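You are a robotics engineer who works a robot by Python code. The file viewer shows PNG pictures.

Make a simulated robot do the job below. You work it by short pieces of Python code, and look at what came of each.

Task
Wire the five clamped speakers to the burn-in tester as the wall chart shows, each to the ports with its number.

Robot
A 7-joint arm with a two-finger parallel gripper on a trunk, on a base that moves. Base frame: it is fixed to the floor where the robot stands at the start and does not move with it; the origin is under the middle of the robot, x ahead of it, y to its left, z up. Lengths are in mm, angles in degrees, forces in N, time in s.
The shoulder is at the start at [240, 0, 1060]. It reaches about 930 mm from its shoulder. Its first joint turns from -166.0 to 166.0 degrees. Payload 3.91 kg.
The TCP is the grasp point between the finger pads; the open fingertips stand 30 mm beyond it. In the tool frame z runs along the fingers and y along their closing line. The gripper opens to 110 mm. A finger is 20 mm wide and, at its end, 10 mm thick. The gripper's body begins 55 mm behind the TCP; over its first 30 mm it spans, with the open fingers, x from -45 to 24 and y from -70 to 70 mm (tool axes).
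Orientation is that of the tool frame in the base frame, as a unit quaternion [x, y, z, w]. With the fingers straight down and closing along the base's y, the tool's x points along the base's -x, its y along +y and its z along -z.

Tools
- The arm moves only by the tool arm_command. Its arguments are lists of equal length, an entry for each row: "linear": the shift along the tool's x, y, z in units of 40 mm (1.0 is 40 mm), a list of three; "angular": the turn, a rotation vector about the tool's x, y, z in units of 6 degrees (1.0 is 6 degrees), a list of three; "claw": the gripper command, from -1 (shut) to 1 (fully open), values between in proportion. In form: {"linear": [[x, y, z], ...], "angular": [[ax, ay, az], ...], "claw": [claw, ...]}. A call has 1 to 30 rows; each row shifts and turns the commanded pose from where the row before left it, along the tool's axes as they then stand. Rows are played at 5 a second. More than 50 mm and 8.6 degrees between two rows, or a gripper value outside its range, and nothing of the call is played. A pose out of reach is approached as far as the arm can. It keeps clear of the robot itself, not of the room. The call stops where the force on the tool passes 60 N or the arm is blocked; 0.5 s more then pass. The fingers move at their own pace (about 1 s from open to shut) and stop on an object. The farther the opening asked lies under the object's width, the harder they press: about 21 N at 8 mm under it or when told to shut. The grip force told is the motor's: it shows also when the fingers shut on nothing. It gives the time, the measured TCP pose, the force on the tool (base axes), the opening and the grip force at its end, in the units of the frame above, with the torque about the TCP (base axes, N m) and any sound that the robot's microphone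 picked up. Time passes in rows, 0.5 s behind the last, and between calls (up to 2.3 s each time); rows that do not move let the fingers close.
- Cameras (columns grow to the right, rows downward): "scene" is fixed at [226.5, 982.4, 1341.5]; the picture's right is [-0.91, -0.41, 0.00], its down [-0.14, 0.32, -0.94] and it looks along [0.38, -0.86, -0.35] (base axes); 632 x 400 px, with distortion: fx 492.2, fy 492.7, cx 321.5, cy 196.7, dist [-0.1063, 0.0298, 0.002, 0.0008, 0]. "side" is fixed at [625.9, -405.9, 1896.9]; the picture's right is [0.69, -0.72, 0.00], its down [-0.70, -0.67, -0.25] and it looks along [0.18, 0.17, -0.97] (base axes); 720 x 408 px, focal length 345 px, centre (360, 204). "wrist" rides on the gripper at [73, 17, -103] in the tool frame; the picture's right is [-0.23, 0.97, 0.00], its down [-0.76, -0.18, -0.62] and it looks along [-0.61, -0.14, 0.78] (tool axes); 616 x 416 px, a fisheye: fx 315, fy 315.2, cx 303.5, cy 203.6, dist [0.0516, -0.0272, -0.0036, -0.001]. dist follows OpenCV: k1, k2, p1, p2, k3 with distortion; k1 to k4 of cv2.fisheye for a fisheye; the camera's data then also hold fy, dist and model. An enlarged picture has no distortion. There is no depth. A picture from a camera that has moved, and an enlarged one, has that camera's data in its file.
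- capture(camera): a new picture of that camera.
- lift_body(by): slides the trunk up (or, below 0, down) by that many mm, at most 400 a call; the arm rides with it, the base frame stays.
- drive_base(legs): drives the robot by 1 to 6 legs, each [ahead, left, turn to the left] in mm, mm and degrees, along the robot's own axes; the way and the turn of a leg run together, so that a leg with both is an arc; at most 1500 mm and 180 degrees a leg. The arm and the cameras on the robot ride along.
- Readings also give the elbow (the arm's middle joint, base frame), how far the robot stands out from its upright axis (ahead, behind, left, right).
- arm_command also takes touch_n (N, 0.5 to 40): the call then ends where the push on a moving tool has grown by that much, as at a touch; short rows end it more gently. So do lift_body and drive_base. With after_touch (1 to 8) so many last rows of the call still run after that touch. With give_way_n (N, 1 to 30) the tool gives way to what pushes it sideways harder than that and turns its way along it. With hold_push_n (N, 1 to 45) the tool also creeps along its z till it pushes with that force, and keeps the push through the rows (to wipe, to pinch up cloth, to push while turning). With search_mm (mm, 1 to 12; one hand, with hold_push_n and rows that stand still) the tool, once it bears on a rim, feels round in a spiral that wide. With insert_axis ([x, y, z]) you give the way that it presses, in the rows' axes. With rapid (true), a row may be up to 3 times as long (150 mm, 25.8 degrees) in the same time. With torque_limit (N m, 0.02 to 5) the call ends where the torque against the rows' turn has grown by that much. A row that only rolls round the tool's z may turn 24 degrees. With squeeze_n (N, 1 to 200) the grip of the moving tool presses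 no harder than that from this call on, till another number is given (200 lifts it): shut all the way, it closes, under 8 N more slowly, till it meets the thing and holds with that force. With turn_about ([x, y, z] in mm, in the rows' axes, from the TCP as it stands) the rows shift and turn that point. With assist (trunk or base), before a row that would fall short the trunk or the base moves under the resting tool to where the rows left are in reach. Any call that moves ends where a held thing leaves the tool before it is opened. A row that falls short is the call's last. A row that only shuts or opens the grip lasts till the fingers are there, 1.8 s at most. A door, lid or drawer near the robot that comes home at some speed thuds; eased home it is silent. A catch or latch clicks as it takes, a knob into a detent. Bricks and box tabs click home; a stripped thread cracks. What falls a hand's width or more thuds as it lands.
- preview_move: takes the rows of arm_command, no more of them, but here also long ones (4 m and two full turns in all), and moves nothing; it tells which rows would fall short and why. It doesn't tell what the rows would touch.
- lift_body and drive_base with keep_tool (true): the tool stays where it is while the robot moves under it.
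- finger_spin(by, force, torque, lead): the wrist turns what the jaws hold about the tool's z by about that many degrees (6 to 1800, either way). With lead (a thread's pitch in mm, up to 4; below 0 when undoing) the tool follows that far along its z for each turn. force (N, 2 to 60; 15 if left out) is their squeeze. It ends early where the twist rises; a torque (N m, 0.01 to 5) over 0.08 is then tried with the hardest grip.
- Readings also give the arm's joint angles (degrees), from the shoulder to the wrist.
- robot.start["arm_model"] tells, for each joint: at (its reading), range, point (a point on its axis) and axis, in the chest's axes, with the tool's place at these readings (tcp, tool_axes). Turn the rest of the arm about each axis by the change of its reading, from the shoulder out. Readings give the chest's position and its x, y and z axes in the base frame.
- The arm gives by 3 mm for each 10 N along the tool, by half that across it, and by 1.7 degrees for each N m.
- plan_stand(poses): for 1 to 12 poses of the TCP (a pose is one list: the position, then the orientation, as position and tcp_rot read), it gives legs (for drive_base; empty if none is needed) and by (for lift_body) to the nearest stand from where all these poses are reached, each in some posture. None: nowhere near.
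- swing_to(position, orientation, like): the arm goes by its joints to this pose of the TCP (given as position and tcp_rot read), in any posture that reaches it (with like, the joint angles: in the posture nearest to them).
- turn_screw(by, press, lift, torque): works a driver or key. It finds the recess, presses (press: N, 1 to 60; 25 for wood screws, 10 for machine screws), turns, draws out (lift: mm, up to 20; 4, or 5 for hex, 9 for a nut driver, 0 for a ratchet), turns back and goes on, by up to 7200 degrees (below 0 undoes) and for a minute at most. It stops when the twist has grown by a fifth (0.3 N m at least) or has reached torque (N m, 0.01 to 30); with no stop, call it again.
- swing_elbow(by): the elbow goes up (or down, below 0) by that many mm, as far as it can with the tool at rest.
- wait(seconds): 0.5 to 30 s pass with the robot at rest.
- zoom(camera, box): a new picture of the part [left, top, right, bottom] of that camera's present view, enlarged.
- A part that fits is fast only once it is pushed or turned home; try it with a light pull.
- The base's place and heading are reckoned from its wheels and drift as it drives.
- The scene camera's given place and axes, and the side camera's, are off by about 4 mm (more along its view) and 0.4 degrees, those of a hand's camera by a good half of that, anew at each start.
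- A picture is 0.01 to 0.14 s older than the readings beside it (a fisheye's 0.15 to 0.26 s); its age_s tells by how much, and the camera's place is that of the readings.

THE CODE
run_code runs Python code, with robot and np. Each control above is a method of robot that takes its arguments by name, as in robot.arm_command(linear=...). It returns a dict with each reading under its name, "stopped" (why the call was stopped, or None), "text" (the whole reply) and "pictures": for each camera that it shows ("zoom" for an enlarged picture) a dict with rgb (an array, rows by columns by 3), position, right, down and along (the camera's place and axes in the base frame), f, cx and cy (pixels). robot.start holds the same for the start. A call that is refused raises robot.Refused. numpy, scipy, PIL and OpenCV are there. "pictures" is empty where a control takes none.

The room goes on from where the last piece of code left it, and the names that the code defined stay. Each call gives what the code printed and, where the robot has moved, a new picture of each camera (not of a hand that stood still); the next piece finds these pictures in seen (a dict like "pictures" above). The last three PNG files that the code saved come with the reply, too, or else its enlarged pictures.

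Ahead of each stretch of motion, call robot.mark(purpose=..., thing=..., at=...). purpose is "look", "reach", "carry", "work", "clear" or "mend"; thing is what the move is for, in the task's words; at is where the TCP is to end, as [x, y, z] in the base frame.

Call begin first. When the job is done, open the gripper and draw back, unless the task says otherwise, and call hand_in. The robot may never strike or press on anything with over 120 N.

Request:
begin()

```text
The code runs in /workdir/runs/start0.
t: 0.0
position: [490.9, 259.7, 1096.4]
tcp_rot: [0.0, 1.0, 0.0, 0.0]
contact_force: [0.3, -0.5, 0.6]
ft_torque: [0.01, 0.06, 0.0]
gripper_width: 109.9
gripper_force: 0.0
joint angles: [19.1, 109.8, -61.7, 117.3, -58.6, 104.0, -72.8]
elbow: [565.0, -78.7, 1197.5]
trunk travel left (down, up): [-575.0, 107.0]
robot x, y, heading: [2.1, 2.8, -0.0]
stands out: [638.0, 340.0, 340.0, 340.0]
chest position: [139.8, -0.1, 1061.4]
chest axes: [[1.0, 0.0, 0.0], [0.0, 1.0, 0.0], [0.0, 0.0, 1.0]]
at 0 s; pictures: scene, wrist, side
```

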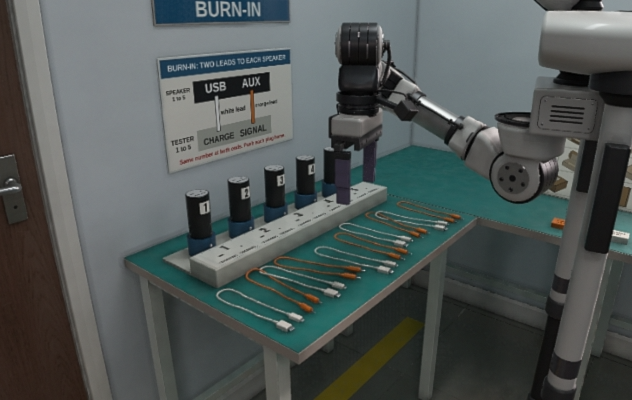

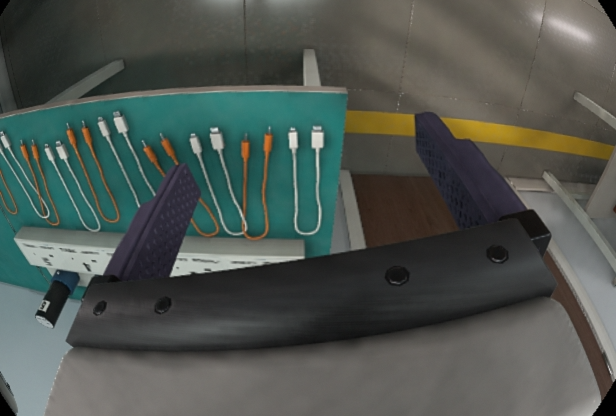

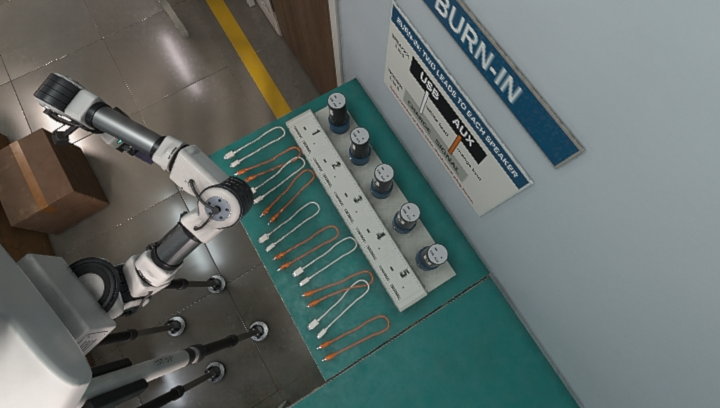

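```python
import numpy as np, cv2
from PIL import Image
print(robot.start.keys())
for k,v in robot.start.items():
    if k!='pictures' and k!='text': print(k,v)
for k,p in robot.start['pictures'].items():
    print(k,{a:b for a,b in p.items() if a!='rgb'})
z=robot.zoom(camera='scene',box=[145,40,305,180])
Image.fromarray(z['pictures']['zoom']['rgb']).save('z1.png')
print({a:b for a,b in z['pictures']['zoom'].items() if a!='rgb'},z['pictures']['zoom']['rgb'].shape)
z=robot.zoom(camera='side',box=[275,80,395,200])
Image.fromarray(z['pictures']['zoom']['rgb']).save('z2.png')
z=robot.zoom(camera='side',box=[350,190,470,310])
Image.fromarray(z['pictures']['zoom']['rgb']).save('z3.png')
```

```text
dict_keys(['stopped', 'text', 't', 'position', 'tcp_rot', 'contact_force', 'ft_torque', 'gripper_width', 'gripper_force', 'joint angles', 'elbow', 'trunk travel left (down, up)', 'robot x, y, heading', 'stands out', 'chest position', 'chest axes', 'pictures', 'arm_model'])
stopped None
t 0.0
position [490.9, 259.7, 1096.4]
tcp_rot [0.0, 1.0, 0.0, 0.0]
contact_force [0.3, -0.5, 0.6]
ft_torque [0.01, 0.06, 0.0]
gripper_width 109.9
gripper_force 0.0
joint angles [19.1, 109.8, -61.7, 117.3, -58.6, 104.0, -72.8]
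elbow [565.0, -78.7, 1197.5]
trunk travel left (down, up) [-575.0, 107.0]
robot x, y, heading [2.1, 2.8, -0.0]
stands out [638.0, 340.0, 340.0, 340.0]
chest position [139.8, -0.1, 1061.4]
chest axes [[1.0, 0.0, 0.0], [0.0, 1.0, 0.0], [0.0, 0.0, 1.0]]
arm_model {'at': [19.06, 109.77, -61.68, 117.32, -58.61, 103.95, -72.75], 'range': [[-164.0, 164.0], [-66.0, 124.0], [-147.0, 147.0], [2.0, 147.0], [-164.0, 164.0], [-115.0, 115.0], [-172.0, 172.0]], 'point': [[100.0, 0.0, 100.0], [100.0, 0.0, 0.0], [196.1, -33.2, 36.5], [425.0, -79.4, 137.5], [421.9, 32.0, 183.2], [351.5, 258.9, 242.3], [351.5, 258.9, 172.3]], 'axis': [[0.0, 0.0, -1.0], [-0.3266, -0.9452, 0.0], [0.8894, -0.3073, 0.3383], [-0.4364, -0.3512, 0.8284], [-0.2876, 0.9268, 0.2414], [-0.9551, -0.2964, -0.0001], [0.0, 0.0003, -1.0]], 'slides': [False, False, False, False, False, False, False], 'tcp': [351.5, 259.0, 37.3], 'tool_axes': [[-1.0, 0.0001, 0.0], [0.0001, 1.0, 0.0003], [0.0, 0.0003, -1.0]]}
scene {'position': array([ 226.5,  982.4, 1341.5]), 'right': array([-0.9137, -0.4064,  0.    ]), 'down': array([-0.1403,  0.3155, -0.9385]), 'along': array([ 0.3814, -0.8575, -0.3453]), 'f': 492.2, 'cx': 321.5, 'cy': 196.7, 'fy': 492.7, 'dist': array([-0.1063,  0.0298,  0.002 ,  0.0008,  0.    ]), 'model': 'radial', 'age_s': 0.023}
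wrist {'position': array([ 419.9,  276.5, 1199.3]), 'right': array([0.227 , 0.9739, 0.001 ]), 'down': array([ 0.762 , -0.1783,  0.6226]), 'along': array([ 0.6065, -0.1406, -0.7826]), 'f': 315.0, 'cx': 303.5, 'cy': 203.6, 'fy': 315.2, 'dist': array([ 0.0516, -0.0272, -0.0036, -0.001 ]), 'model': 'fisheye', 'age_s': 0.242}
side {'position': array([ 625.9, -405.9, 1896.9]), 'right': array([ 0.6943, -0.7196,  0.    ]), 'down': array([-0.6974, -0.6729, -0.2468]), 'along': array([ 0.1776,  0.1714, -0.9691]), 'f': 345.0, 'cx': 360.0, 'cy': 204.0, 'age_s': 0.028}
{'position': array([ 226.5,  982.4, 1341.5]), 'right': array([-0.9137, -0.4064,  0.    ]), 'down': array([-0.1403,  0.3155, -0.9385]), 'along': array([ 0.3814, -0.8575, -0.3453]), 'f': 1350.8, 'cx': 587.3, 'cy': 441.5, 'age_s': 0.023} (396, 632, 3)
at 0 s; pictures: z1.png, z2.png, z3.png
```

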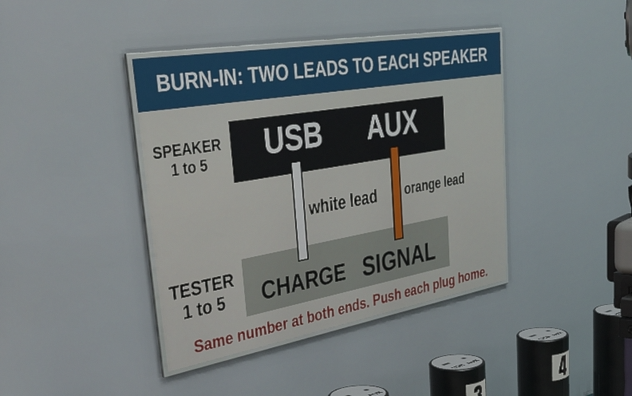

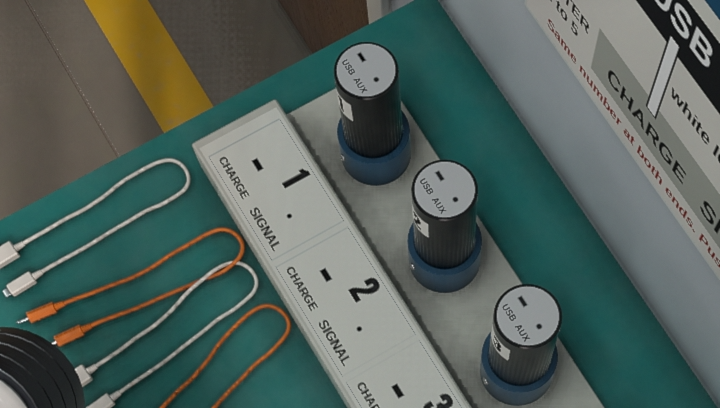

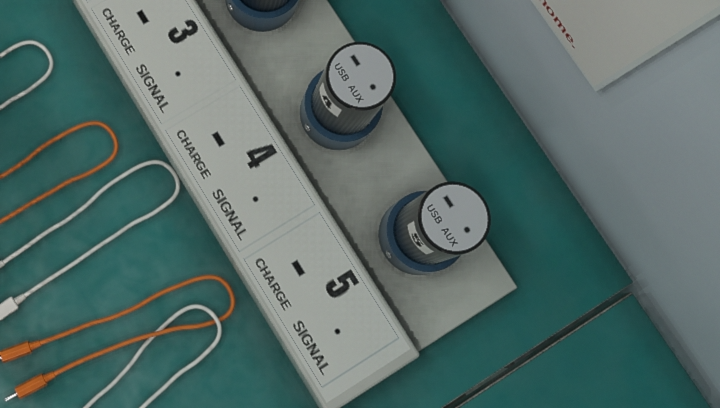

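```python
def save(z,n):
    Image.fromarray(z['pictures']['zoom']['rgb']).save(n); return z['pictures']['zoom']
za=save(robot.zoom(camera='wrist',box=[225,105,345,245]),'z1.png')
zb=save(robot.zoom(camera='wrist',box=[125,105,245,245]),'z2.png')
zc=save(robot.zoom(camera='scene',box=[205,240,375,345]),'z3.png')
print({a:b for a,b in za.items() if a!='rgb'},za['rgb'].shape)
```

```text
{'position': array([ 419.9,  276.5, 1199.3]), 'right': array([0.227 , 0.9739, 0.001 ]), 'down': array([ 0.762 , -0.1783,  0.6226]), 'along': array([ 0.6065, -0.1406, -0.7826]), 'f': 1332.2, 'cx': 391.2, 'cy': 436.7, 'age_s': 0.242} (616, 616, 3)
at 0 s; pictures: z1.png, z2.png, z3.png
```

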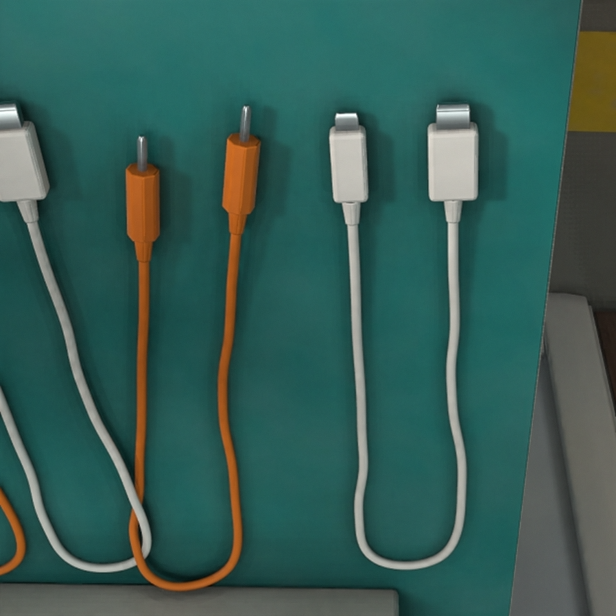

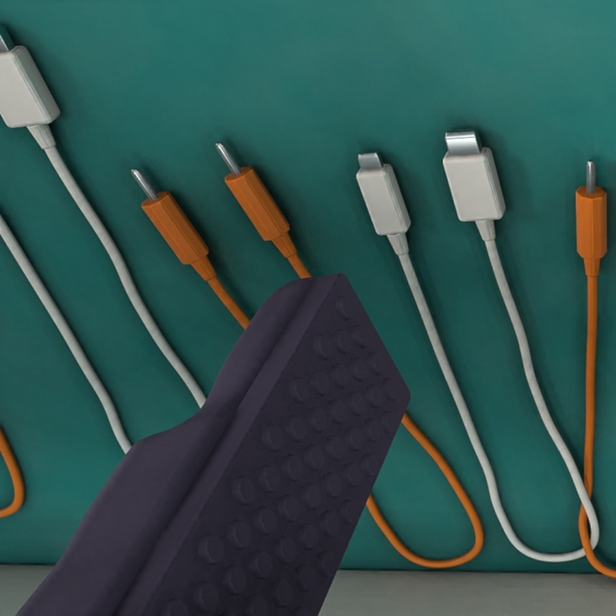

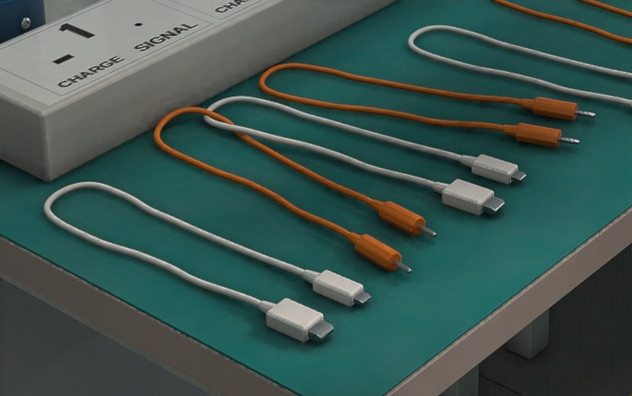

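```python
def Z(cam,box,n=None):
    p=robot.zoom(camera=cam,box=[int(round(b)) for b in box])['pictures']['zoom']
    if n: Image.fromarray(p['rgb']).save(n)
    return p
def ray(p,u,v):
    if p.get('model')=='fisheye':
        K=np.array([[p['f'],0,p['cx']],[0,p['fy'],p['cy']],[0,0,1]])
        x,y=cv2.fisheye.undistortPoints(np.array([[[u,v]]],float),K,np.array(p['dist']))[0,0]
    elif p.get('model')=='radial':
        K=np.array([[p['f'],0,p['cx']],[0,p['fy'],p['cy']],[0,0,1]])
        x,y=cv2.undistortPoints(np.array([[[u,v]]],float),K,np.array(p['dist']))[0,0]
    else:
        x=(u-p['cx'])/p['f']; y=(v-p['cy'])/p.get('fy',p['f'])
    d=np.array(p['along'])+x*np.array(p['right'])+y*np.array(p['down'])
    return np.array(p['position'],float),d/np.linalg.norm(d)
def proj(p,X):
    X=np.atleast_2d(np.array(X,float))-p['position']
    c=np.stack([X@p['right'],X@p['down'],X@p['along']],1)
    if p.get('model')=='fisheye':
        K=np.array([[p['f'],0,p['cx']],[0,p['fy'],p['cy']],[0,0,1]])
        return cv2.fisheye.projectPoints(c[None],np.zeros(3),np.zeros(3),K,np.array(p['dist']))[0][0]
    if p.get('model')=='radial':
        K=np.array([[p['f'],0,p['cx']],[0,p['fy'],p['cy']],[0,0,1]])
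        return cv2.projectPoints(c,np.zeros(3),np.zeros(3),K,np.array(p['dist']))[0][:,0]
    return np.stack([p['cx']+p['f']*c[:,0]/c[:,2],p['cy']+p['f']*c[:,1]/c[:,2]],1)
def tri(obs):
    A=np.zeros((3,3));b=np.zeros(3);rs=[ray(*o) for o in obs]
    for o,d in rs:
        M=np.eye(3)-np.outer(d,d);A+=M;b+=M@o
    X=np.linalg.solve(A,b)
    return X,[round(float(np.linalg.norm(np.cross(X-o,d))),2) for o,d in rs]
def onz(p,u,v,z):
    o,d=ray(p,u,v);return o+d*(z-o[2])/d[2]
np.set_printoptions(precision=2,suppress=True,linewidth=160)
s1=Z('scene',[170,180,275,290],'z1.png')
s2=Z('side',[295,85,365,155],'z2.png')
s3=Z('side',[215,115,300,180],'z3.png')
for s in (s1,s2,s3): print(s['rgb'].shape,s['f'])
```

```text
(396, 632, 3) 1750.8
(408, 720, 3) 2011.0
(408, 720, 3) 2165.7
at 0 s; pictures: z1.png, z2.png, z3.png
```

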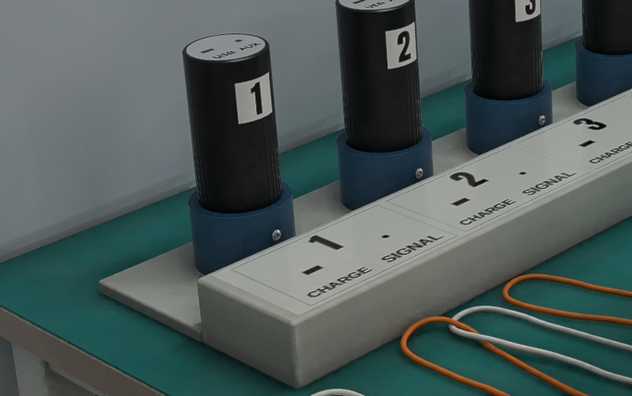

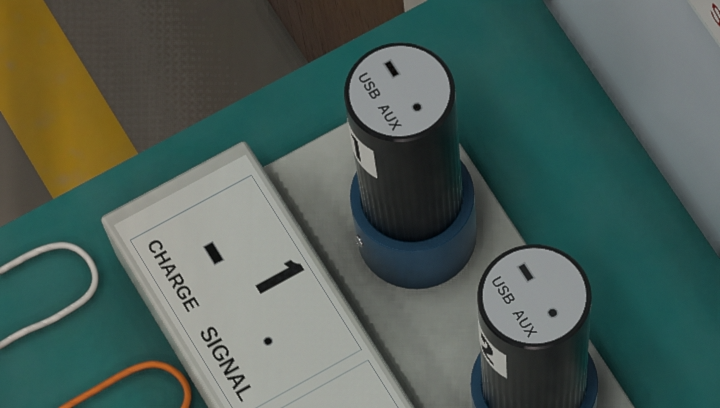

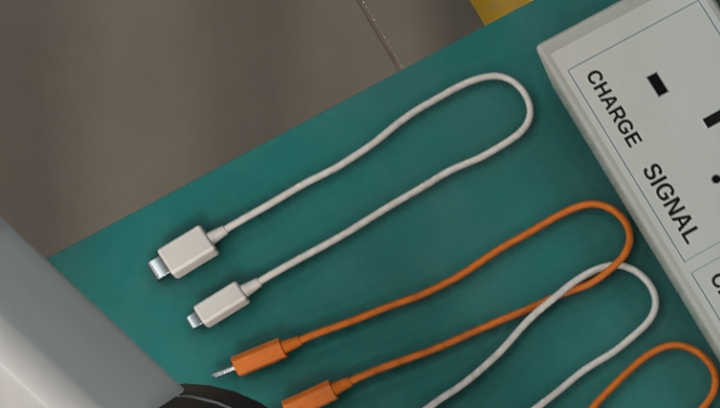

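```python
print('charge1',tri([(s1,313,270),(s2,213,253.5)]))
print('signal1',tri([(s1,385,236.5),(s2,268,341)]))
print('usb1',tri([(s1,207.5,51),(s2,392,69)]))
print('aux1',tri([(s1,239,41),(s2,417,107)]))
print('usb2',onz(s2,526,272,960),onz(s2,553,313,960))
print('tester corner near',tri([(s1,294,324),(s2,103,217)]))
print('tester corner far',tri([(s1,199,279),(s2,245,142)]))
print('A tip',tri([(zc,324,333),(s3,155,270),(za,453,106)]))
print('A strain end',tri([(zc,261,304),(s3,227,230),(za,453,221)]))
print('C tip',tri([(zc,365,299),(s3,191,322),(za,347,115)]))
print('C strain end',tri([(zc,304,273),(s3,260,282),(za,352,224)]))
print('J tip',tri([(zc,410,270),(s3,213,376),(za,247,107)]))
print('J strain end',tri([(zc,347,235),(s3,301,340),(za,236,233)]))
```

```text
charge1 (array([884.28, 111.33, 800.64]), [4.39, 4.39])
signal1 (array([867.89,  47.64, 800.51]), [4.29, 4.29])
usb1 (array([997.14,  61.  , 925.45]), [4.35, 4.35])
aux1 (array([990.02,  35.03, 925.53]), [4.56, 4.56])
usb2 [953.47 -83.52 960.  ] [ 946.71 -109.03  960.  ]
tester corner near (array([854.7 , 176.29, 798.92]), [5.26, 5.26])
tester corner far (array([948.8 , 150.9 , 799.31]), [4.72, 4.72])
A tip (array([620.81, 253.06, 756.57]), [4.72, 3.91, 1.33])
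A strain end (array([665.34, 243.12, 756.36]), [4.83, 3.11, 1.82])
C tip (array([614.86, 215.38, 756.44]), [5.04, 3.44, 1.88])
C strain end (array([657.81, 206.09, 756.19]), [4.77, 2.93, 2.03])
J tip (array([602.76, 181.8 , 758.18]), [5.09, 3.1, 2.18])
J strain end (array([651.16, 162.96, 757.72]), [4.06, 2.6, 1.7])
at 0 s; pictures: none, as the robot has not moved
```

```python
from scipy.spatial.transform import Rotation as Rot
th=np.radians(-14.6)
EX=np.array([np.cos(th),np.sin(th),0]);EY=np.array([-np.sin(th),np.cos(th),0]);EZ=np.array([0,0,1.])
O=np.array([884.3,111.3,0])
def B(x,y,z): return O+x*EX+y*EY+z*EZ
def toB(X): X=np.array(X)-O; return np.array([X@EX,X@EY,X@EZ])
def ortho(ps,z,xr,yr,res):
    # picture: up = +ex, left = +ey
    xs=np.arange(xr[1],xr[0],-res);ys=np.arange(yr[1],yr[0],-res)
    YY,XX=np.meshgrid(ys,xs)
    P=O+XX[...,None]*EX+YY[...,None]*EY+z*EZ
    out=np.zeros(XX.shape+(3,),np.uint8)
    for p in ps:
        uv=proj(p,P.reshape(-1,3)).reshape(XX.shape+(2,)).astype(np.float32)
        h,w=p['rgb'].shape[:2]
        m=(uv[...,0]>2)&(uv[...,0]<w-3)&(uv[...,1]>2)&(uv[...,1]<h-3)&((P-p['position'])@p['along']>0)
        im=cv2.remap(np.ascontiguousarray(p['rgb']),uv[...,0],uv[...,1],cv2.INTER_CUBIC)
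        out[m]=im[m]
    return out
side0=[]
for v in range(80,370,56):
    for u in range(205,440,100):
        side0.append(Z('side',[u,v,u+120,v+68]))
Image.fromarray(ortho(side0,756,(-360,200),(-680,110),0.55)).save('z1.png')
a=Z('wrist',[225,200,275,250]); b=Z('scene',[235,250,320,303]); 
Image.fromarray(a['rgb']).save('z2.png');Image.fromarray(b['rgb']).save('z3.png')
```

```text
Traceback (most recent call last):
  File "code5", line 24, in <module>
    side0.append(Z('side',[u,v,u+120,v+68]))
                 ~^^^^^^^^^^^^^^^^^^^^^^^^^
  File "code3", line 3, in Z
    p=robot.zoom(camera=cam,box=[int(round(b)) for b in box])['pictures']['zoom']
      ~~~~~~~~~~^^^^^^^^^^^^^^^^^^^^^^^^^^^^^^^^^^^^^^^^^^^^^
Refused: 428 is not a number from 0 to 408
at 0 s; pictures: 023_zoom.png, 024_zoom.png, 025_zoom.png
```

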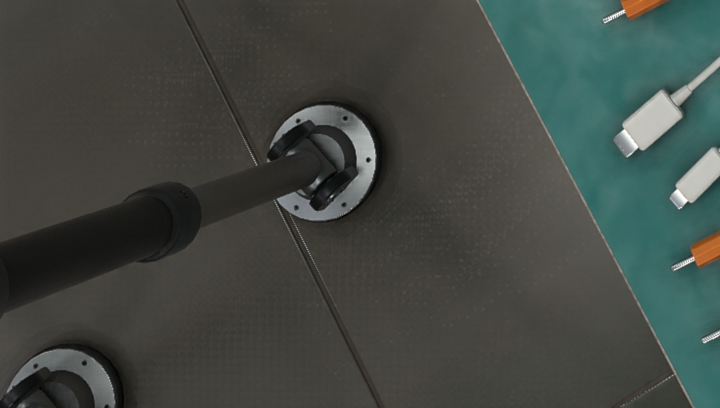

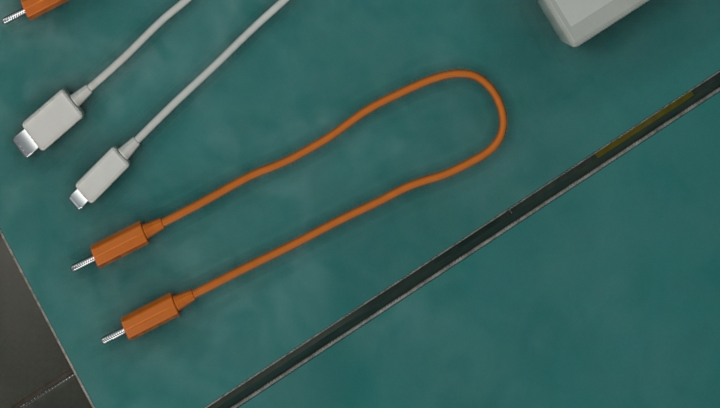

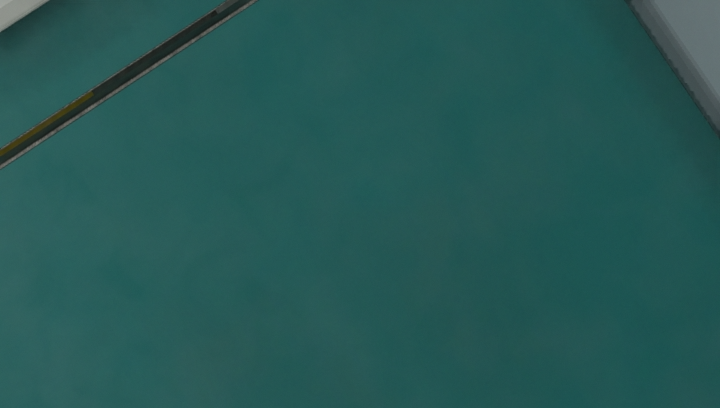

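```python
Image.fromarray(ortho(side0,756,(-360,200),(-680,110),0.55)).save('z1.png')
a=Z('wrist',[225,200,275,250]); b=Z('scene',[235,250,320,303]); 
Image.fromarray(a['rgb']).save('z2.png');Image.fromarray(b['rgb']).save('z3.png')
```

```text
at 0 s; pictures: z1.png, z2.png, z3.png
```

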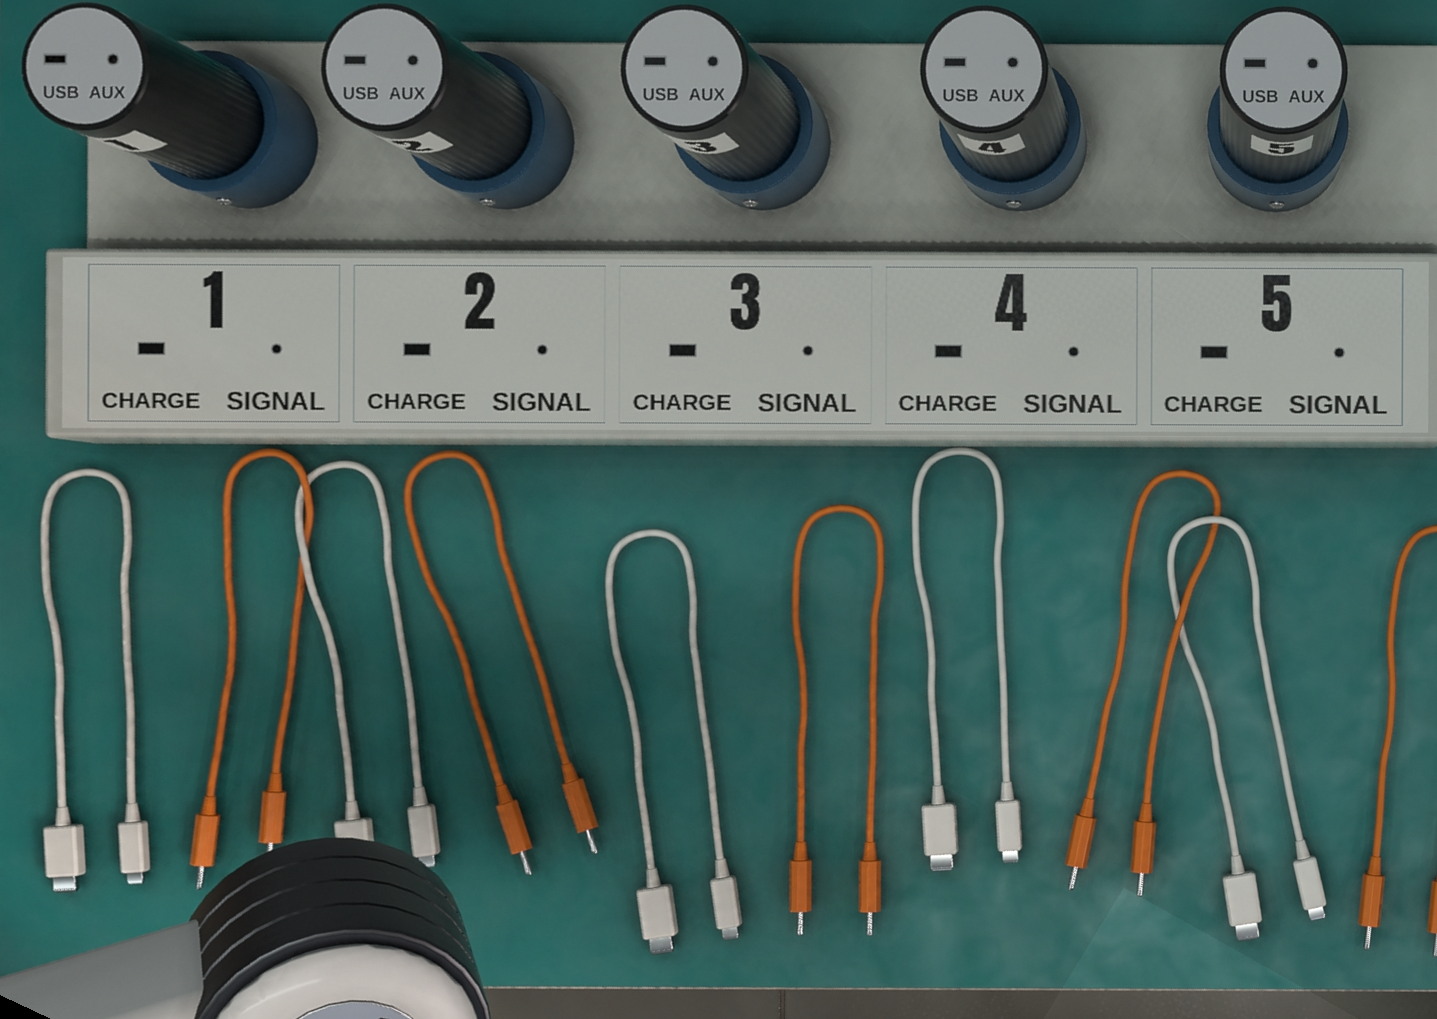

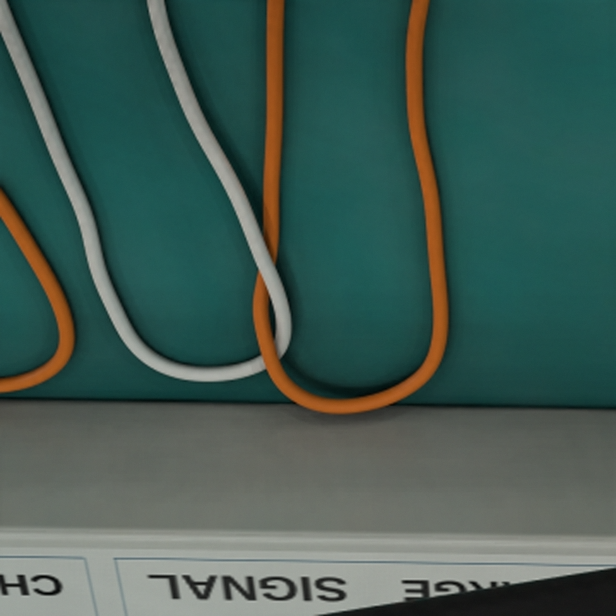

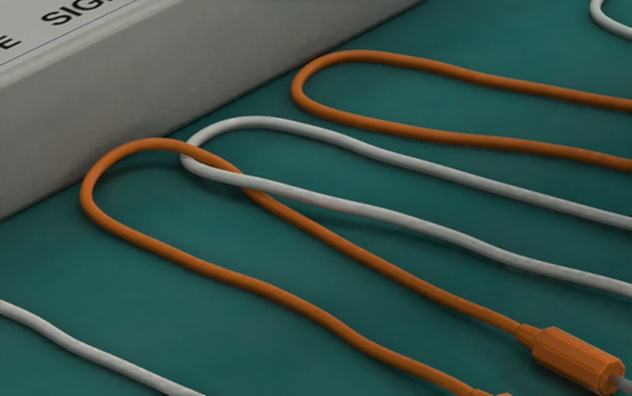

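```python
cams0=robot.start['pictures']
def opx(u,v,z0,z):  # ortho pixel -> point at height z along side ray
    P=B(200-0.55*v,110-0.55*u,z0); o=cams0['side']['position']; return o+(P-o)*(z-o[2])/(z0-o[2])
guess={}
for k,(a,b,c,d) in enumerate([((151,348),(276,349),(54,59),(113,59)),((417,349),(542,350),(355,60),(413,60)),((682,350),(808,350),(655,61),(713,61)),((948,351),(1073,351),(955,62),(1013,62)),((1214,352),(1339,352),(1255,63),(1313,63))],1):
    guess['C%d'%k]=opx(*a,756,800.5);guess['S%d'%k]=opx(*b,756,800.5);guess['U%d'%k]=opx(*c,756,925.5);guess['A%d'%k]=opx(*d,756,925.5)
for k,v in guess.items(): print(k,toB(v))
def zoomat(cam,X,half=None,cur=None,n=None):
    p=(cur or cams0)[cam]; u,v=proj(p,X)[0]
    H,W=p['rgb'].shape[:2]
    hw,hh={'side':(60,34),'scene':(52,33),'wrist':(50,50)}[cam] if half is None else half
    u=min(max(u,hw),W-hw);v=min(max(v,hh),H-hh)
    return Z(cam,[u-hw,v-hh,u+hw,v+hh],n)
def blob(p,uv,r=14,dbg=False):
    g=p['rgb'].astype(float).mean(2); u,v=uv
    for it in range(3):
        u0,v0=int(round(u)),int(round(v))
        w=g[v0-r:v0+r+1,u0-r:u0+r+1]
        bg=np.percentile(w,70); lo=w.min()
        m=(w<(bg+lo)/2).astype(np.uint8)
        n,lab,st,ce=cv2.connectedComponentsWithStats(m)
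        if n<2: return None
        i=1+np.argmin([np.hypot(*(c-r)) for c in ce[1:]])
        mm=cv2.dilate((lab==i).astype(np.uint8),np.ones((5,5)))>0
        wt=np.clip((bg-w)/(bg-lo)-0.1,0,0.8)*mm
        yy,xx=np.mgrid[-r:r+1,-r:r+1]
        u=u0+(wt*xx).sum()/wt.sum();v=v0+(wt*yy).sum()/wt.sum()
    return np.array([u,v])
def crop(p,uv,r=40,s=3,marks=()):
    u,v=uv;M=np.array([[s,0,-(u-r)*s],[0,s,-(v-r)*s]],float)
    im=cv2.warpAffine(np.ascontiguousarray(p['rgb']),M,(2*r*s,2*r*s),flags=cv2.INTER_CUBIC)
    for m in marks:
        q=M@np.array([m[0],m[1],1]);cv2.drawMarker(im,(int(round(q[0])),int(round(q[1]))),(255,0,0),cv2.MARKER_CROSS,9,1)
    return im
obs0={}
tiles=[]
off={'side':np.zeros(3),'scene':np.array([884.28,111.33,800.64])-guess['C1']}
for cam in ('side','scene'):
    row=[]
    for k,X in guess.items():
        Xg=X+(2*off['scene'] if cam=='scene' else 0)
        p=zoomat(cam,Xg); uv=proj(p,Xg)[0]
        try: b=blob(p,uv,r=16)
        except Exception as e: b=None
        if b is not None: obs0[(cam,k)]=(p,b)
        row.append(crop(p,uv,r=30,s=2,marks=[b] if b is not None else []))
    tiles+= [np.hstack(row[:10]),np.hstack(row[10:])]
Image.fromarray(np.vstack(tiles)).save('z1.png')
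w1=Z('wrist',[10,215,130,335],'z2.png'); w2=Z('wrist',[165,225,310,300],'z3.png')
```

```text
C1 [  3.6    3.84 800.5 ]
S1 [  3.07 -62.23 800.5 ]
U1 [124.88 -15.66 925.5 ]
A1 [124.88 -43.29 925.5 ]
C2 [   3.07 -136.76  800.5 ]
S2 [   2.54 -202.83  800.5 ]
U2 [ 124.41 -156.62  925.5 ]
A2 [ 124.41 -183.78  925.5 ]
C3 [   2.54 -276.82  800.5 ]
S3 [   2.54 -343.42  800.5 ]
U3 [ 123.94 -297.11  925.5 ]
A3 [ 123.94 -324.27  925.5 ]
C4 [   2.01 -417.42  800.5 ]
S4 [   2.01 -483.48  800.5 ]
U4 [ 123.47 -437.59  925.5 ]
A4 [ 123.47 -464.75  925.5 ]
C5 [   1.48 -558.01  800.5 ]
S5 [   1.48 -624.08  800.5 ]
U5 [ 123.   -578.08  925.5 ]
A5 [ 123.   -605.24  925.5 ]
at 0 s; pictures: z1.png, z2.png, z3.png
```

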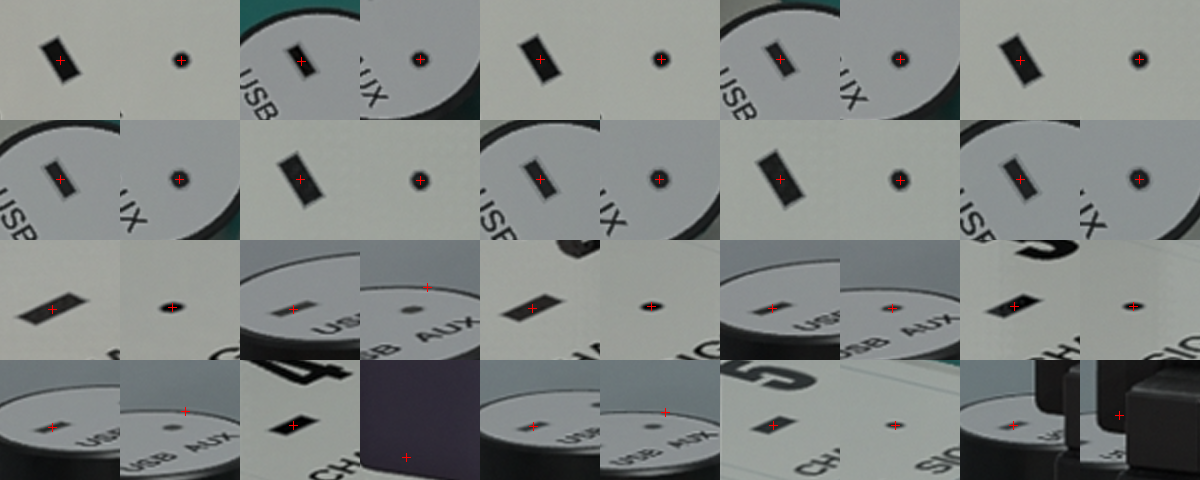

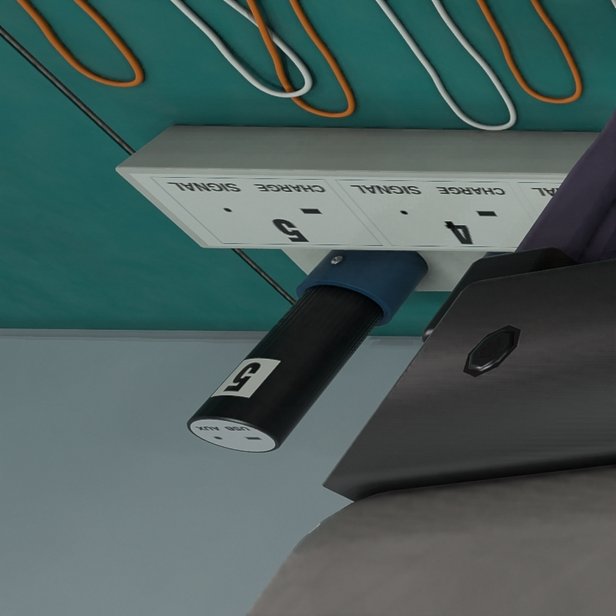

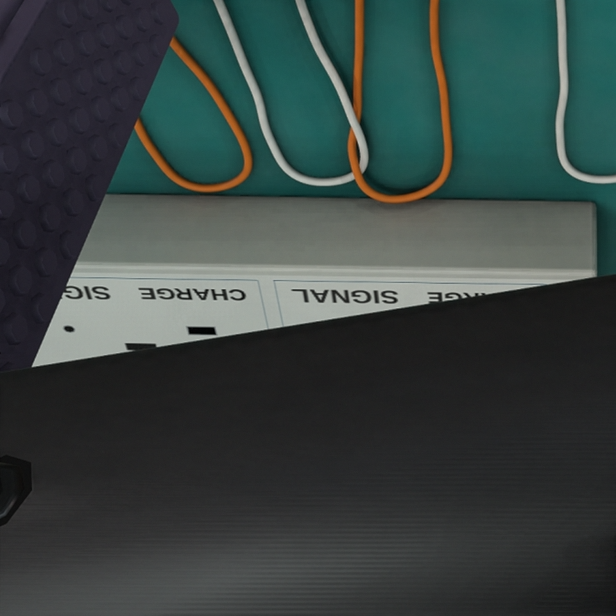

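```python
from scipy.optimize import least_squares
for k in ['A1','A3','S4','A4','A5']: obs0.pop(('scene',k),None)
for k,p,uv,r in [('C2',w2,(201,331),17),('S2',w2,(69,329),10),('C4',w1,(487,213.5),12),('S4',w1,(404,212.5),8),('C5',w1,(311,211),12),('S5',w1,(228,210),8)]:
    obs0[('wrist',k)]=(p,blob(p,uv,r) if k!='C2' else np.array([201.5,330.8]))
obs0[('wrist','U5')]=(w1,np.array([253,438.]));obs0[('wrist','A5')]=(w1,np.array([218,438.]))
free=[[('scene',zc,(261,304)),('side',s3,(227,230)),('wrist',za,(453,221))],
      [('scene',zc,(304,273)),('side',s3,(260,282)),('wrist',za,(352,224))],
      [('scene',zc,(347,235)),('side',s3,(301,340)),('wrist',za,(236,233))],
      [('scene',zc,(410,270)),('side',s3,(213,376)),('wrist',za,(247,107))]]
def corr(p,c):
    q=dict(p);R=Rot.from_rotvec(np.radians(c[3:6])).as_matrix()
    q['position']=p['position']+c[:3]
    for k in('right','down','along'): q[k]=R@p[k]
    return q
def portpos(g,k):
    x0,y0,yaw,zt,zs,dx,pitch,dt,ds=g
    ex=np.array([np.cos(np.radians(yaw)),np.sin(np.radians(yaw)),0]);ey=np.array([-ex[1],ex[0],0])
    i=int(k[1])-1;c=np.array([x0,y0,0])-i*pitch*ey
    return {'C':c+dt*ey+zt*EZ,'S':c-dt*ey+zt*EZ,'U':c+dx*ex+ds*ey+zs*EZ,'A':c+dx*ex-ds*ey+zs*EZ}[k[0]]
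ci={'side':0,'scene':1,'wrist':2}
def res(v):
    g=v[:9];cs=v[9:27].reshape(3,6);F=v[27:].reshape(-1,3);r=[]
    for (cam,k),(p,uv) in obs0.items():
        r+=list((proj(corr(p,cs[ci[cam]]),portpos(g,k))[0]-uv)/0.5)
    for f,ob in zip(F,free):
        for cam,p,uv in ob: r+=list((proj(corr(p,cs[ci[cam]]),f)[0]-uv)/1.5)
    for i,s in enumerate([1,1,0.6]): r+=list(cs[i,:3]/(3.5*s))+list(cs[i,3:]/(0.3*s))
    r.append((g[6]-140)/0.3)
    return np.array(r)
v0=np.r_[876,80,-14.8,800,925,121,140,33,13.5,np.zeros(18),np.ravel([tri([(p,*uv) for c,p,uv in ob])[0] for ob in free])]
sol=least_squares(res,v0);v=sol.x
sd=np.sqrt(np.diag(np.linalg.inv(sol.jac.T@sol.jac)))
print(v[:9],sd[:9]);print(v[9:27].reshape(3,6));print(v[27:].reshape(-1,3));print(np.sqrt(np.mean(sol.fun**2)))
G=v[:9].copy();CS={k:v[9:27].reshape(3,6)[i].copy() for k,i in ci.items()}
print(np.round(sol.fun,1))
```

```text
[878.69  80.58 -14.71 801.72 926.54 121.33 140.03  33.    13.48] [2.29 1.95 0.13 2.24 2.27 0.36 0.25 0.08 0.07]
[[ 1.42 -0.67 -1.37  0.    0.09  0.08]
 [ 2.05 -0.39  1.47  0.07 -0.15  0.19]
 [-1.25  0.38 -0.04  0.11 -0.13 -0.07]]
[[667.1  243.79 756.52]
 [659.63 206.62 756.32]
 [652.88 163.36 757.73]
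 [604.57 182.29 758.28]]
0.2895521818066191
[-0.1  0.1 -0.1  0.1 -0.  -0.  -0.1 -0.  -0.   0.2 -0.1  0.2  0.   0.1 -0.1  0.   0.1  0.2 -0.   0.2  0.1  0.1 -0.   0.   0.1  0.1  0.   0.   0.1 -0.  -0.
 -0.   0.1  0.   0.  -0.1  0.1 -0.1  0.  -0.2  0.2 -0.5  0.1 -0.1  0.2 -0.1 -0.  -0.2 -0.   0.3  0.  -0.2 -0.1  0.2 -0.7  0.5  0.1  0.3 -0.2  0.1  0.2  0.4
 -0.2 -0.1  0.2 -0.1  0.2 -0.5  0.1 -0.1  0.2 -0.   0.3  0.7  0.1  0.2  0.1 -0.   0.2 -0.1 -0.1  0.1  0.1 -0.1 -0.7 -0.7 -0.2  0.1 -0.2 -0.6 -0.5 -0.2  0.
 -0.2  0.2 -0.6 -0.2 -0.4  1.1  0.2  0.4 -0.7  0.2  0.1 -0.4 -0.1 -0.  -0.3 -0.3 -0.3  0.4 -0.2 -0.4  0.   0.3  0.3  0.6 -0.1  0.4  0.2 -0.5  0.6 -0.6  0.2
 -0.   0.6 -0.7 -0.4  0.1]
at 0 s; pictures: none, as the robot has not moved
```

```python
th=np.radians(G[2]);EX=np.array([np.cos(th),np.sin(th),0]);EY=np.array([-np.sin(th),np.cos(th),0]);O=np.array([G[0],G[1],0])
PORT={k:portpos(G,k) for k in guess}
def up(p,n,s=2,box=None):
    im=p['rgb'] if box is None else p['rgb'][box[1]:box[3],box[0]:box[2]]
    Image.fromarray(cv2.resize(np.ascontiguousarray(im),None,fx=s,fy=s,interpolation=cv2.INTER_CUBIC)).save(n)
wa=corr(Z('wrist',[260,105,335,180]),CS['wrist']); up(wa,'z1.png',2,(0,100,616,450))
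sa=corr(Z('scene',[265,288,335,336]),CS['scene']); up(sa,'z2.png',2)
wf=Z('wrist',[405,100,525,230]); up(wf,'z3.png',1.5)
print(wa['f'],sa['f'],wf['f'])
```

```text
2297.9 3987.2 1162.6
at 0 s; pictures: z1.png, z2.png, z3.png
```

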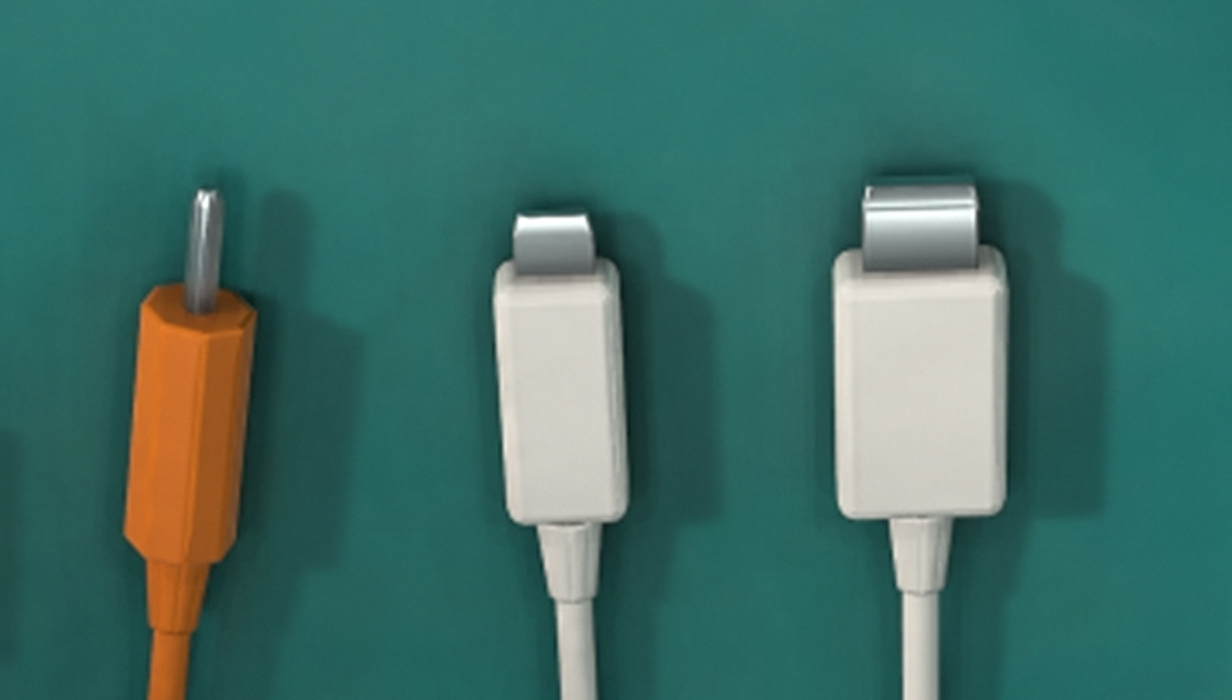

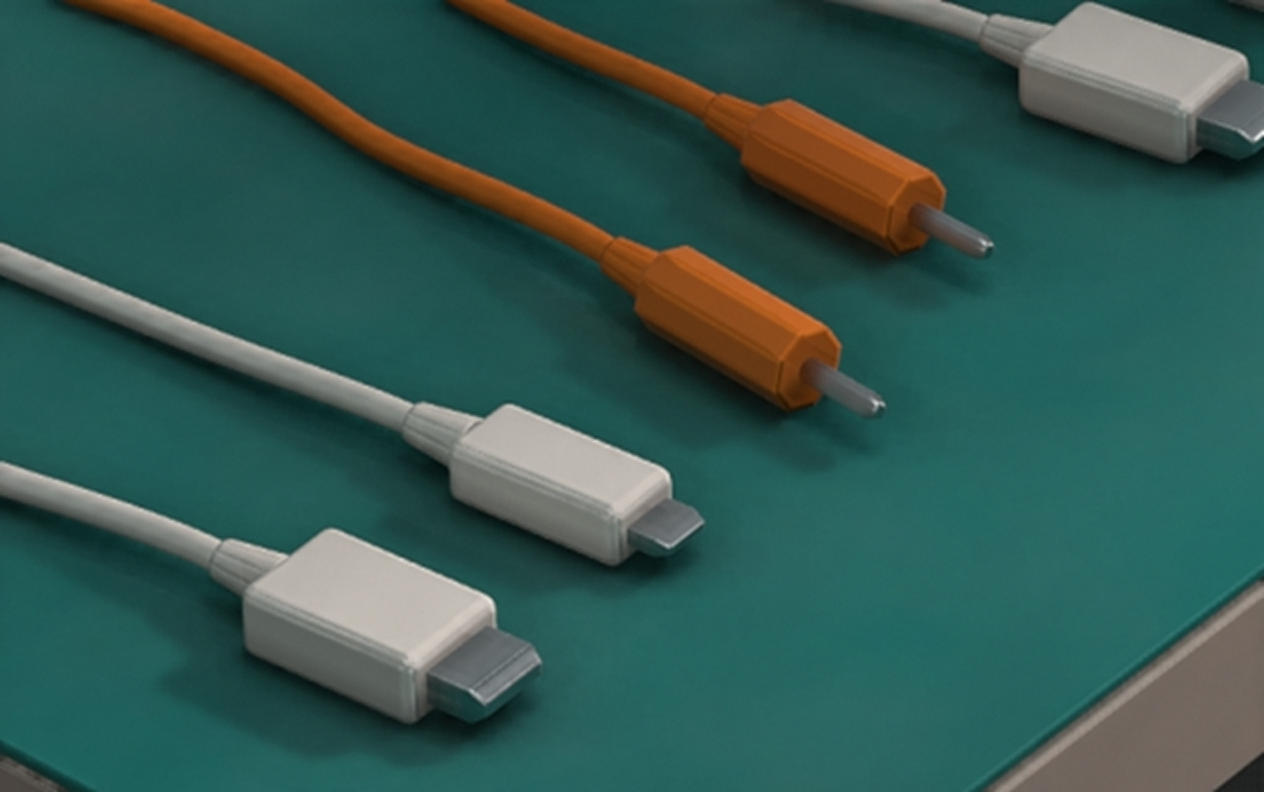

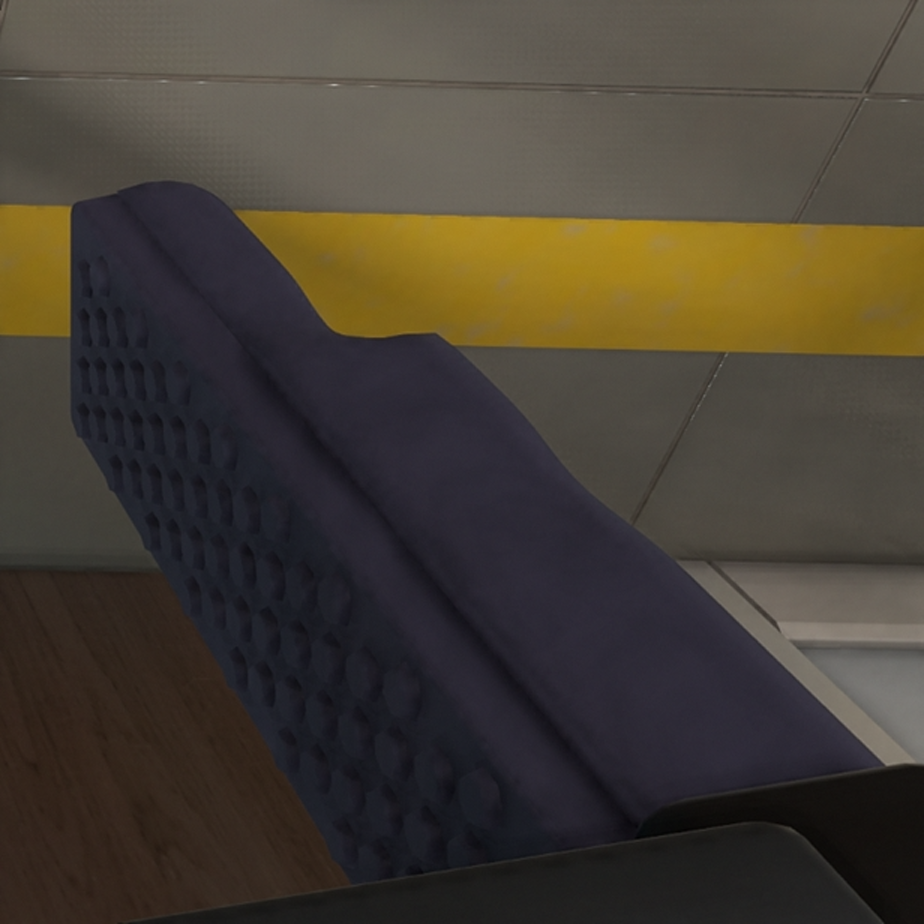

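```python
def W(u,v): return (wa,(u+.5)/2-.5,(v+.5)/2-.5+100)
def S(u,v): return (sa,(u+.5)/2-.5,(v+.5)/2-.5)
pts={'A topfront+y':[W(1000,287),S(412,669)],'A topback+y':[W(1000,513),S(250,590)],'A topback-y':[W(845,515),S(330,532)],'A topfront-y':[W(842,290),S(490,600)],
'A tip+y':[W(973,193),S(481,710)],'A tip-y':[W(868,195),S(541,664)],
'C topfront+y':[W(613,293),S(616,517)],'C topback+y':[W(622,516),S(456,443)],'C topback-y':[W(514,519),S(509,407)],'C topfront-y':[W(503,295),S(666,472)],
'C tip+y':[W(588,218),S(670,549)],'C tip-y':[W(519,218),S(704,522)],'J tip':[W(207,192),S(879,405)],'J base':[W(200,305),S(813,370)]}
for k,o in pts.items():
    X,e=tri(o);print(k,toB(X),e)
d=np.linalg.norm(wa['position']-B(-290,80,758));print('mm/px',d/wa['f']/2)
def pose(r): return np.array(r['position'],float),Rot.from_quat(r['tcp_rot']).as_matrix()
P0,R0=pose(robot.start)
def onplane(p,u,v,X0,n):
    o,d=ray(p,u,v);return o+d*((X0-o)@n)/(d@n)
for uv in [(72,205),(120,190),(165,182),(225,200),(330,330),(437,333),(570,470),(650,540),(885,765),(530,840),(640,835)]:
    X=onplane(wf,uv[0]/1.5,uv[1]/1.5,P0+10*R0[:,0],R0[:,0]);print(uv,R0.T@(X-P0))
for uv in [(72,205),(72,425),(352,880)]:
    X=onplane(wf,uv[0]/1.5,uv[1]/1.5,P0+55*R0[:,1],R0[:,1]);print('pad',uv,R0.T@(X-P0))
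```

```text
A topfront+y [-283.95  110.17  759.96] [0.56, 0.56]
A topback+y [-258.35  111.83  761.13] [0.49, 0.49]
A topback-y [-256.79   95.46  759.99] [0.21, 0.21]
A topfront-y [-282.82   94.03  760.33] [0.02, 0.02]
A tip+y [-292.41  107.04  756.01] [0.52, 0.52]
A tip-y [-292.35   96.15  756.68] [0.64, 0.64]
C topfront+y [-282.02   70.16  759.61] [0.48, 0.48]
C topback+y [-256.34   71.58  760.43] [0.24, 0.24]
C topback-y [-255.01   60.01  759.24] [0.21, 0.21]
C topfront-y [-281.12   58.94  759.73] [0.04, 0.04]
C tip+y [-288.67   67.46  756.23] [0.43, 0.43]
C tip-y [-288.37   60.39  756.26] [0.3, 0.3]
J tip [-291.07   28.56  758.1 ] [0.09, 0.09]
J base [-278.48   27.17  757.63] [0.33, 0.33]
mm/px 0.10586344101087468
(72, 205) [10.   53.32 24.67]
(120, 190) [10.   57.07 25.46]
(165, 182) [10.   60.27 25.17]
(225, 200) [10.   62.87 20.18]
(330, 330) [10.   62.   -0.69]
(437, 333) [10.   67.18 -3.56]
(570, 470) [ 10.    66.85 -20.11]
(650, 540) [ 10.   67.2 -27.3]
(885, 765) [ 10.    67.33 -45.3 ]
(530, 840) [ 10.    52.48 -46.36]
(640, 835) [ 10.    56.6  -47.08]
pad (72, 205) [ 7.19 55.   30.55]
pad (72, 425) [-12.86  55.    30.56]
pad (352, 880) [-12.24  55.   -26.68]
at 0 s; pictures: none, as the robot has not moved
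```

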